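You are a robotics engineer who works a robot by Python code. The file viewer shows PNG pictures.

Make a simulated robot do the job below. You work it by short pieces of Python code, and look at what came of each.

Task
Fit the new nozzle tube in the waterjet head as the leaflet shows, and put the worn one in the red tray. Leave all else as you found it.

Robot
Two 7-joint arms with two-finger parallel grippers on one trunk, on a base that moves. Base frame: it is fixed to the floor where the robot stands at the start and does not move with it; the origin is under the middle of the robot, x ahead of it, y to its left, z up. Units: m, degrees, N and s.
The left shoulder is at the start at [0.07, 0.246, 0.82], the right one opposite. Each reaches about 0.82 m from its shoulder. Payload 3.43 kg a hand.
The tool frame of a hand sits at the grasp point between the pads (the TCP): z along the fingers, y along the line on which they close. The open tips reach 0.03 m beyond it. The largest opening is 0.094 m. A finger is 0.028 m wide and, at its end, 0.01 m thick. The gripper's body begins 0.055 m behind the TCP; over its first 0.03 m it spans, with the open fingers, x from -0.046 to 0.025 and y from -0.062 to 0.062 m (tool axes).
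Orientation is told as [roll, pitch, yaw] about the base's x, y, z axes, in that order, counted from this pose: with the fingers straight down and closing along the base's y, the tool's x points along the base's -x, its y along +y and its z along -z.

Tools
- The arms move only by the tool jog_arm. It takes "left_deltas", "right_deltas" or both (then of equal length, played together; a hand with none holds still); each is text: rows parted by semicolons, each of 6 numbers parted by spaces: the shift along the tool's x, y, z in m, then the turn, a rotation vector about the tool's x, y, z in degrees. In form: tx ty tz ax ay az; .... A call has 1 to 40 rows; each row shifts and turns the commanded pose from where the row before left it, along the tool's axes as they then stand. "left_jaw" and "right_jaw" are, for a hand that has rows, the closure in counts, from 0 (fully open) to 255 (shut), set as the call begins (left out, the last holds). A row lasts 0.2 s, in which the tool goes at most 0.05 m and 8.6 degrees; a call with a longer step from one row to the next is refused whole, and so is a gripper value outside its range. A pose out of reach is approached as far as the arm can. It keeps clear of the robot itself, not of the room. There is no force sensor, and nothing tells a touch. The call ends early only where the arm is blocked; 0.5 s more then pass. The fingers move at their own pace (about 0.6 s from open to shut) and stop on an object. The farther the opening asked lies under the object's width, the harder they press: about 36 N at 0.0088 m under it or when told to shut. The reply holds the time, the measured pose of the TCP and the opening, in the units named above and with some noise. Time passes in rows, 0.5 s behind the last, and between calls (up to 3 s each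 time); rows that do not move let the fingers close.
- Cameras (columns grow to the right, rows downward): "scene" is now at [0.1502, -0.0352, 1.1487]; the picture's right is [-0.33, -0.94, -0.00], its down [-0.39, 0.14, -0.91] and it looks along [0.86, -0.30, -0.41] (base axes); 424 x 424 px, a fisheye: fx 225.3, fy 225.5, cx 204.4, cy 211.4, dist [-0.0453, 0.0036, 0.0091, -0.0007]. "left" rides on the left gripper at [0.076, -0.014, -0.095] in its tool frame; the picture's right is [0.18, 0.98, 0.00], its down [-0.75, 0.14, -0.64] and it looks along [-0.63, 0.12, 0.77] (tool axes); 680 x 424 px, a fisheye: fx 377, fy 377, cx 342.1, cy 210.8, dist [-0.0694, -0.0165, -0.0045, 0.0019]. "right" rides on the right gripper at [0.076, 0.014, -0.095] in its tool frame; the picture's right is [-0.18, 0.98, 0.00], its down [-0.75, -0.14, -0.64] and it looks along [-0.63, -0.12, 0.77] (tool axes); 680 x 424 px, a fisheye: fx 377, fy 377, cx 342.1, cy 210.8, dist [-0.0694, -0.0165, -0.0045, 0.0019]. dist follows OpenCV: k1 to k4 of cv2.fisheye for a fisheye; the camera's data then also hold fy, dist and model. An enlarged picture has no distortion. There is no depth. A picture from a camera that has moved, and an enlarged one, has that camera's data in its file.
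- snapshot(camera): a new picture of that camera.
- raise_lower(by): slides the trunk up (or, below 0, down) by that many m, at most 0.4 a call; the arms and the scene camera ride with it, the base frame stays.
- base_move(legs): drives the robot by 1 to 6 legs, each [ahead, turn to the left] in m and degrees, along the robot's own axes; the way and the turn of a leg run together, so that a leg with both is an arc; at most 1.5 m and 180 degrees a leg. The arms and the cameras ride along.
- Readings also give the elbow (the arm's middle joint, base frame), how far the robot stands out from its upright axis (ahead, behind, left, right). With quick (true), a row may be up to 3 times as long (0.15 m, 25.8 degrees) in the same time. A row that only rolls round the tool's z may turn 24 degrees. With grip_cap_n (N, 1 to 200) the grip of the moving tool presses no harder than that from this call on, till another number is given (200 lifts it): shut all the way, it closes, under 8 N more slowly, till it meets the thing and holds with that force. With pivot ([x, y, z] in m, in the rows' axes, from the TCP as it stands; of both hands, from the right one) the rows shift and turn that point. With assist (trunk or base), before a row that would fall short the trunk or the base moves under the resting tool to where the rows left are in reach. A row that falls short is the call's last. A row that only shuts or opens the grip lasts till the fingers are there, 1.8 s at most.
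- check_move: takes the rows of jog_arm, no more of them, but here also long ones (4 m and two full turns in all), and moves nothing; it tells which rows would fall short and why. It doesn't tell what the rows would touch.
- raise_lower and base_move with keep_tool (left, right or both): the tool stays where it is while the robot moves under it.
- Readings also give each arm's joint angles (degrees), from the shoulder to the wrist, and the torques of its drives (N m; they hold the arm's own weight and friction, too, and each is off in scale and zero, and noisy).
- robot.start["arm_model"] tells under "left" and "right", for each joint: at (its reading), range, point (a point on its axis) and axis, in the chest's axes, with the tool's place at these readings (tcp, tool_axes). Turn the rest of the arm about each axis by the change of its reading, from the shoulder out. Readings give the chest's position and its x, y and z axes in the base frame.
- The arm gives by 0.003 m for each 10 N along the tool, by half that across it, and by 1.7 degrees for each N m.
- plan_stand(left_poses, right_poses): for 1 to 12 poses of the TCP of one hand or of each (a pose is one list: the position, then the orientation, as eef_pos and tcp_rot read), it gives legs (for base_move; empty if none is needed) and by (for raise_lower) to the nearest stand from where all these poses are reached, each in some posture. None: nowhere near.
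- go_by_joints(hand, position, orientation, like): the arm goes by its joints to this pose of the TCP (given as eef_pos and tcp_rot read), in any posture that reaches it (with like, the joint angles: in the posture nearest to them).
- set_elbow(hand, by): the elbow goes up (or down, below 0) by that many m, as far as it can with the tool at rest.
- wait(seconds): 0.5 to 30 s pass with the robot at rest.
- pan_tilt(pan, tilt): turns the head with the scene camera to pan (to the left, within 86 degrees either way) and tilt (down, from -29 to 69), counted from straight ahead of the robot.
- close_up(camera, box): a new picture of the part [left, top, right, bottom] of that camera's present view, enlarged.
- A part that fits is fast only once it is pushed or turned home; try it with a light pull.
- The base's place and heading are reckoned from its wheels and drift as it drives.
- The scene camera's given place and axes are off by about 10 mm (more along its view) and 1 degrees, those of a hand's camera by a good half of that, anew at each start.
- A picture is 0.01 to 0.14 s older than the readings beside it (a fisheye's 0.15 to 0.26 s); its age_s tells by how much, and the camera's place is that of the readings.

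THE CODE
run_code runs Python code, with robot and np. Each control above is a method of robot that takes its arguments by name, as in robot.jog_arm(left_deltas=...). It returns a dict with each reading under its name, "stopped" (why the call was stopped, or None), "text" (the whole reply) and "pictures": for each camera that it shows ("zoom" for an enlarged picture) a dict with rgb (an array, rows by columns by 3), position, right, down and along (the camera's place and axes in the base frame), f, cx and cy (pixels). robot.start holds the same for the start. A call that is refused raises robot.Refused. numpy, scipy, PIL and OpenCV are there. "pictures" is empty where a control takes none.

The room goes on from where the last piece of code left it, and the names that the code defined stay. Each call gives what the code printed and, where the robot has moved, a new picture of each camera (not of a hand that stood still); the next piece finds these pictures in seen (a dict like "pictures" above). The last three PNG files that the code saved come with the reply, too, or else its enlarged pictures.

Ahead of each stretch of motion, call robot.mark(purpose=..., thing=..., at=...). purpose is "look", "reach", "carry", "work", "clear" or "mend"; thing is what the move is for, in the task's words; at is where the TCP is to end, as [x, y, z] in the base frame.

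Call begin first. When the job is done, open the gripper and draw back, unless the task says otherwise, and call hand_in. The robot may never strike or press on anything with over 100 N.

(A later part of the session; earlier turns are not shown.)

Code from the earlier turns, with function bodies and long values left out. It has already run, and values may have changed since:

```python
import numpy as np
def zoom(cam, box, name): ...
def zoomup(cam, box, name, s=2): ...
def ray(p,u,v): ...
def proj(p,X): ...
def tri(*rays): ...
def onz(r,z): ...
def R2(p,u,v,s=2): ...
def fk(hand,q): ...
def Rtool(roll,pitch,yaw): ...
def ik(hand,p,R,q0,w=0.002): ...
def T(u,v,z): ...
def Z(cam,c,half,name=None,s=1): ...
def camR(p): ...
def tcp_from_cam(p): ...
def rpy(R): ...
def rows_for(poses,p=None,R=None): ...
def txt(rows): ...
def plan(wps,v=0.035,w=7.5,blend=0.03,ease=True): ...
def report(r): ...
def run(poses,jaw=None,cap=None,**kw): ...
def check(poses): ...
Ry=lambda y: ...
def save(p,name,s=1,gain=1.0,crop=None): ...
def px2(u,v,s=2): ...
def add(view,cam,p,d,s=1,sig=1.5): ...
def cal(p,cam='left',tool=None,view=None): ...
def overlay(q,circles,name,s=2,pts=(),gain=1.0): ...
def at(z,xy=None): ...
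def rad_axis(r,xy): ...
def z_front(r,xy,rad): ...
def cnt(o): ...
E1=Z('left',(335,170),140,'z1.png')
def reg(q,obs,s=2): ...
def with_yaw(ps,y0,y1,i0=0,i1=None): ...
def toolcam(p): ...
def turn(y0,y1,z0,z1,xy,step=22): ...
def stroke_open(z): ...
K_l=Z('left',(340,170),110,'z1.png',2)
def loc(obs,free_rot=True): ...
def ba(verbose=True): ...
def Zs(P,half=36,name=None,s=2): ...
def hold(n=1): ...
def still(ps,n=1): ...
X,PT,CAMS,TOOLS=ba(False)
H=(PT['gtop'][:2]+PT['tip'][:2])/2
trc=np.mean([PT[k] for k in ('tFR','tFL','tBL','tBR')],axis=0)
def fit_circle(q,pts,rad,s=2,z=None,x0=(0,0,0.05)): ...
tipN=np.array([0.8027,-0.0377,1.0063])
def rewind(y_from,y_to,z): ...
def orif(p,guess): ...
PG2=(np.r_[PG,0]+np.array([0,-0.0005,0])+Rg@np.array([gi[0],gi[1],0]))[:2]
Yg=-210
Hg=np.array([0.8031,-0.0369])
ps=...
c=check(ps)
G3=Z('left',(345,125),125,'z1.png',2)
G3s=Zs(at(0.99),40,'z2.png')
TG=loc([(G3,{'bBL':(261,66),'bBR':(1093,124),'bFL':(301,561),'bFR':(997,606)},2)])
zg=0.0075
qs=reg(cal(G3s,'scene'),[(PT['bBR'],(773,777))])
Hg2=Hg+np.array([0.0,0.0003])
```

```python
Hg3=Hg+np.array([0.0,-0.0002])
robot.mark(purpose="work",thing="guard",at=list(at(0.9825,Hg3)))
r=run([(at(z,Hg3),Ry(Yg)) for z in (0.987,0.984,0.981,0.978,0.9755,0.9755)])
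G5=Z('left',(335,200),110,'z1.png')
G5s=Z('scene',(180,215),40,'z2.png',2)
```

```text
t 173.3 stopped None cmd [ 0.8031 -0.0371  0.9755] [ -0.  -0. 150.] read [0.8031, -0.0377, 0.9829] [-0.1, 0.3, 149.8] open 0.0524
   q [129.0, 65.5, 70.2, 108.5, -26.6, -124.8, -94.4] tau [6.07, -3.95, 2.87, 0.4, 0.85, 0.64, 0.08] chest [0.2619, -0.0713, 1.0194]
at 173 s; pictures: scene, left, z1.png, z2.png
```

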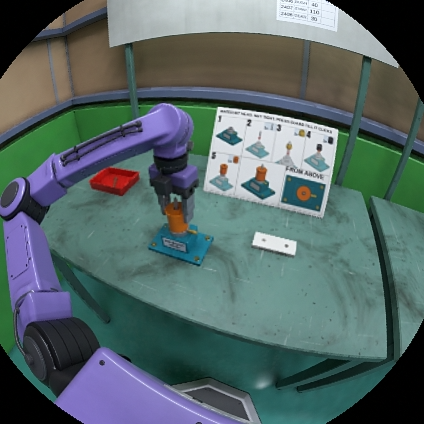

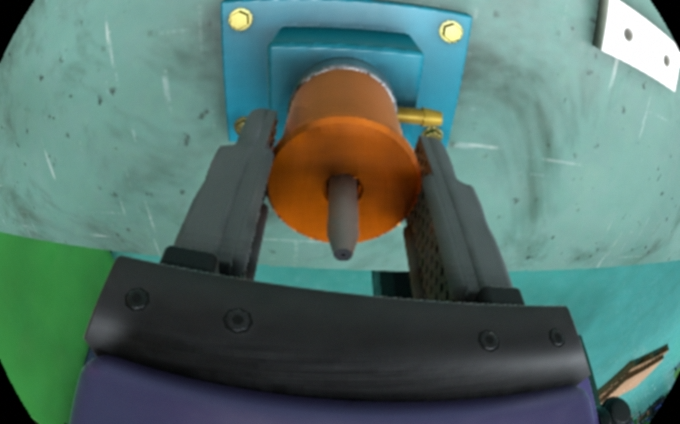

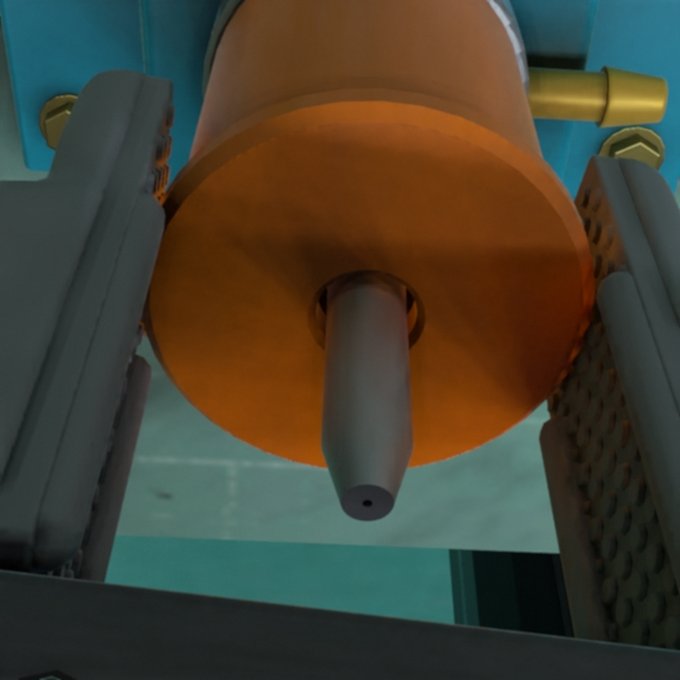

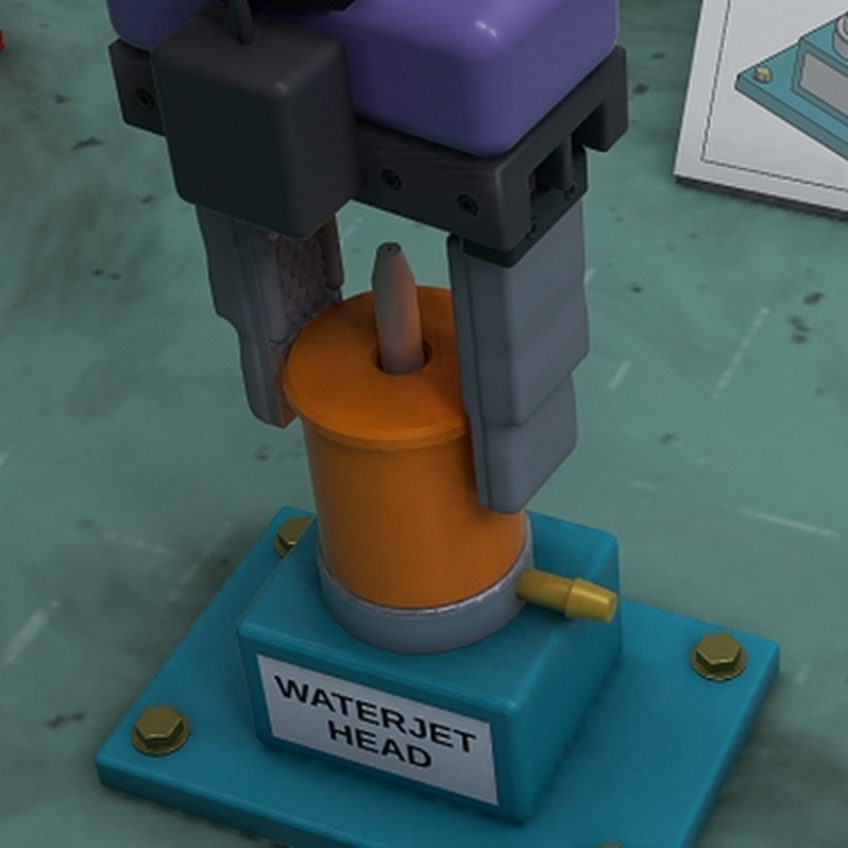

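```python
r=run([(at(z,Hg3),Ry(Yg)) for z in (0.980,0.983,0.9842,0.9842,0.9842)])
G6=Z('left',(335,200),110,'z1.png')
G6s=Z('scene',(180,215),40,'z2.png',2)
print(orif(G5,(367,503)),orif(G6,(367,502)))
```

```text
t 174.3 stopped None cmd [ 0.8031 -0.0371  0.9842] [ -0.  -0. 150.] read [0.8032, -0.0377, 0.9829] [0.0, -0.1, 149.9] open 0.0524
   q [129.4, 65.3, 69.9, 108.3, -26.0, -125.1, -94.3] tau [14.4, -4.22, 9.83, -3.91, -0.31, -0.07, 0.14] chest [0.2627, -0.0729, 1.0189]
[366.9311 502.7279] [367.1663 504.2895]
at 174 s; pictures: scene, z1.png, z2.png
```

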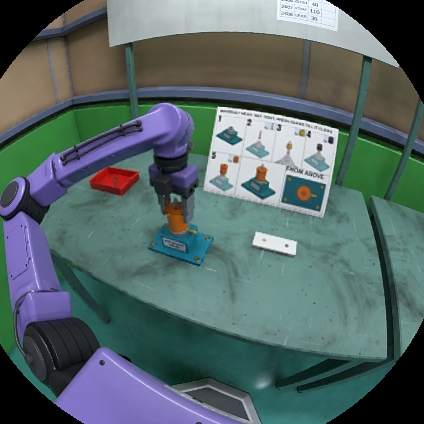

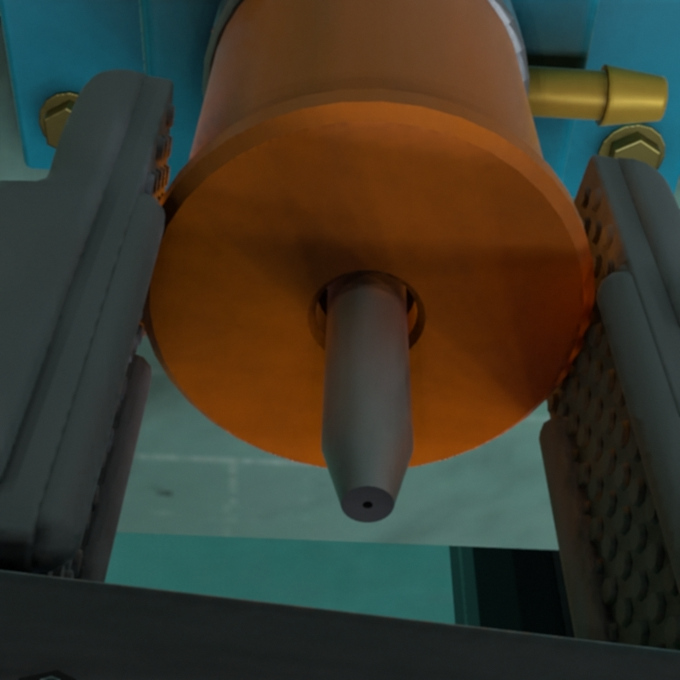

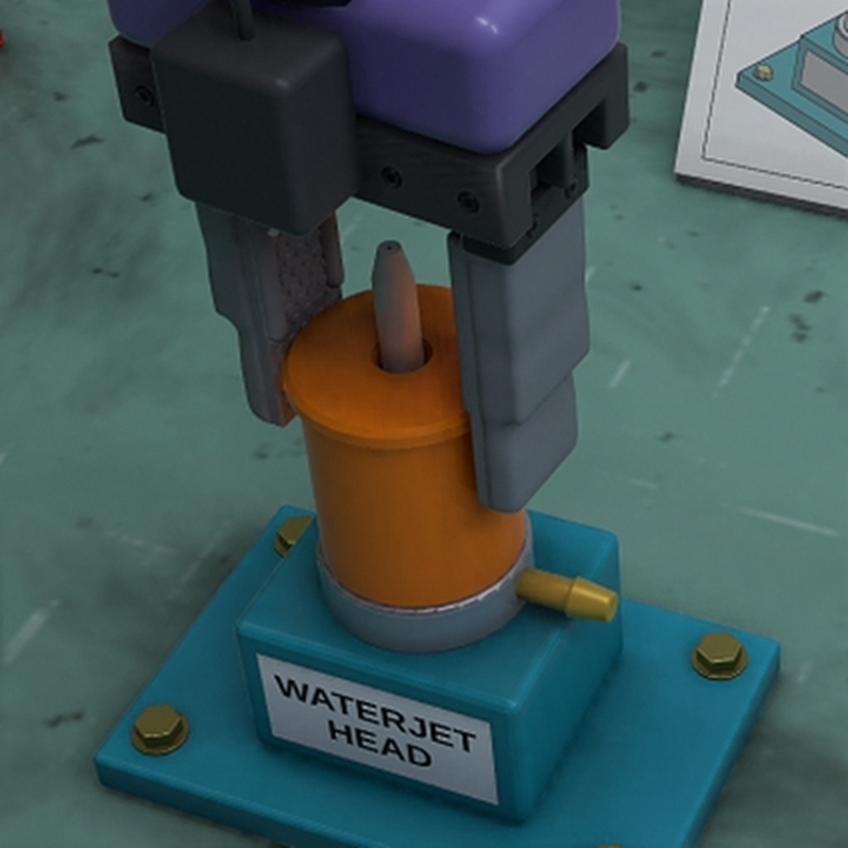

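```python
end=np.array([0.72,0.03,1.14])
robot.mark(purpose="clear",thing="guard",at=list(end))
r=run([(at(0.9815,Hg3),Ry(Yg))],jaw=0)
if r['left_opening']<0.07: r=run(hold(1))
ps=plan([(at(1.075,Hg3),Ry(Yg)),(end,Ry(Yg))],v=0.033,blend=0.02)
c=check(ps); assert 'every row' in c['text']
r=run(ps)
Z1=Z('scene',(180,232),37,'z1.png',2)
Z2=Zs(trc,36,'z2.png')
Z3=Z('scene',(273,240),36,'z3.png',2)
```

```text
t 175.3 stopped None cmd [ 0.8031 -0.0371  0.9815] [ -0.  -0. 150.] read [0.8033, -0.0375, 0.9832] [0.0, 0.0, 149.9] open 0.0941
   q [129.4, 65.4, 69.9, 108.3, -26.1, -125.0, -94.4] tau [11.85, -4.11, 6.9, -2.26, 0.19, 0.01, 0.12] chest [0.2625, -0.0731, 1.019]
9 rows: every row is in reach
t 177.5 stopped None cmd [0.72 0.03 1.14] [ -0.  -0. 150.] read [0.7191, 0.0301, 1.1421] [0.0, 0.0, 149.9] open 0.0941
   q [170.6, 62.8, 52.1, 106.3, 19.8, -157.2, -70.6] tau [7.44, -7.87, 4.91, -4.54, 0.14, -0.05, 0.09] chest [0.2622, -0.073, 1.0188]
at 177 s; pictures: scene, left, z1.png, z2.png, z3.png
```

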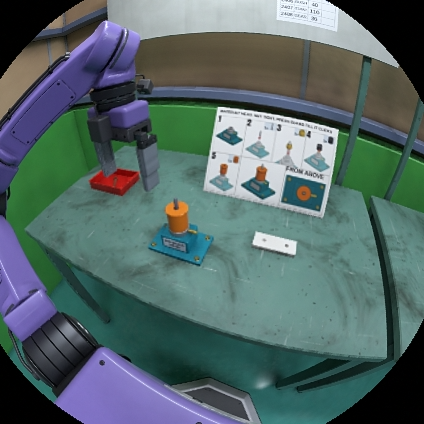

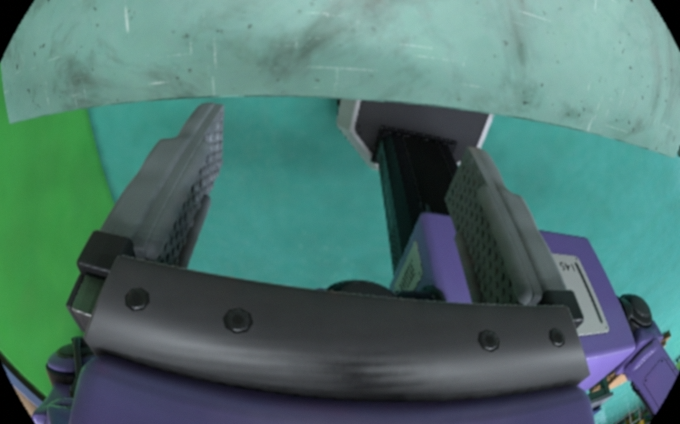

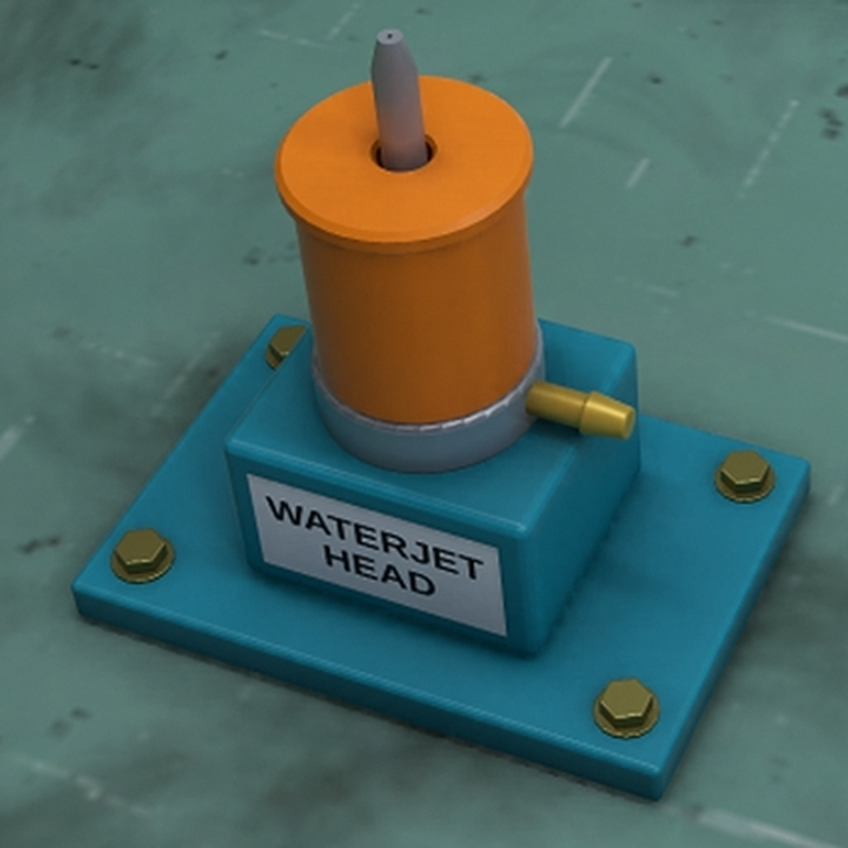

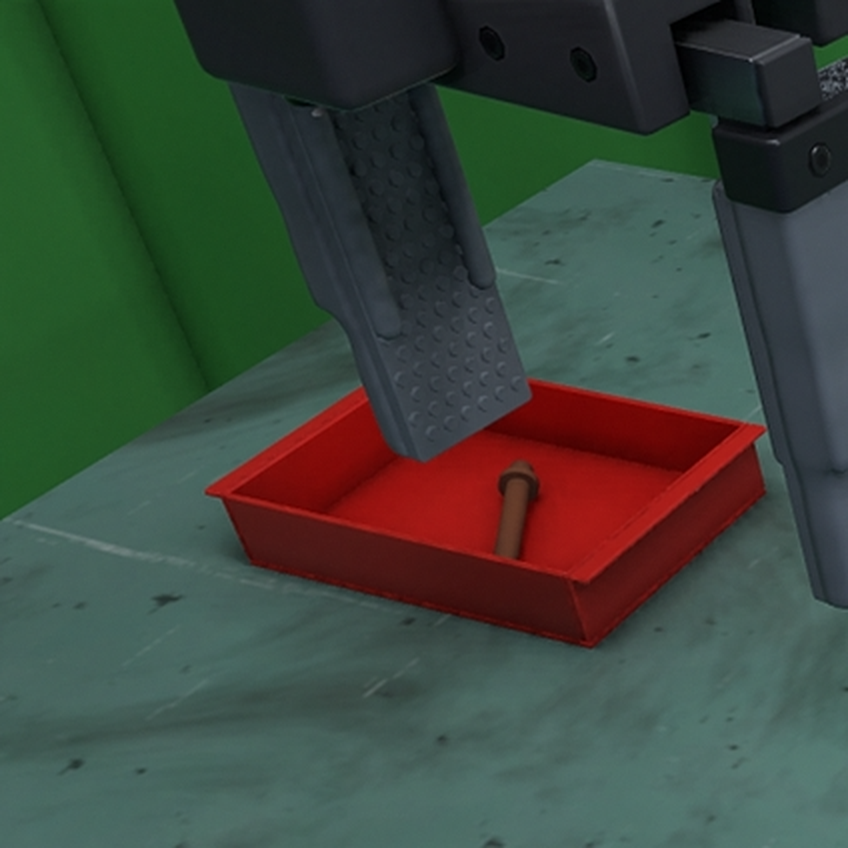

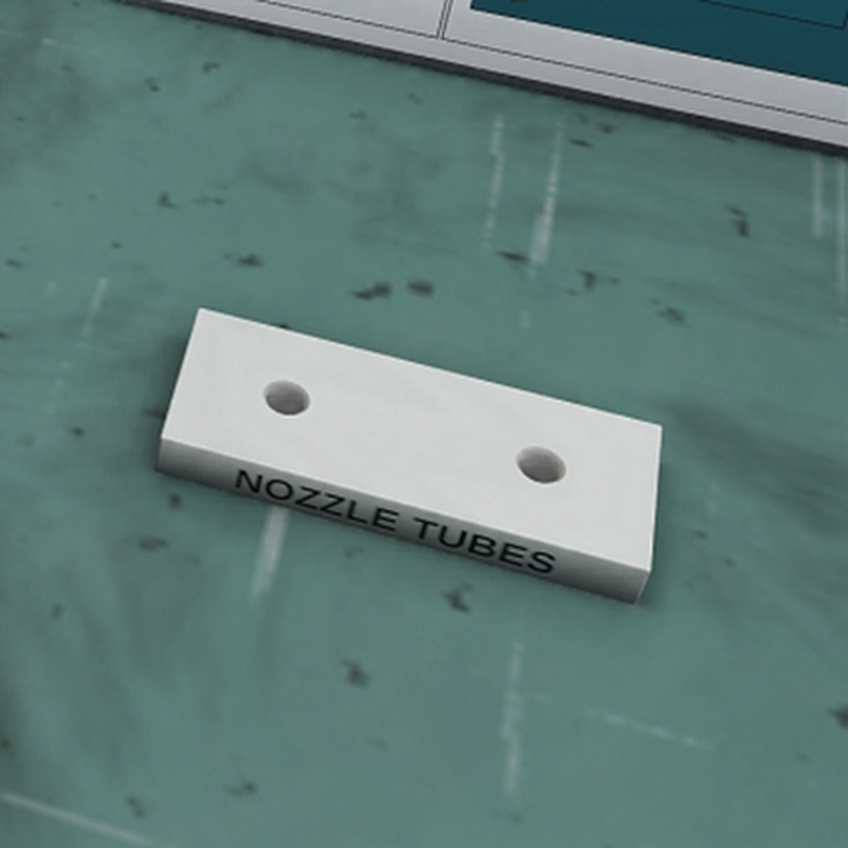

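Request:
hand_in()

```text
Handed in.
```

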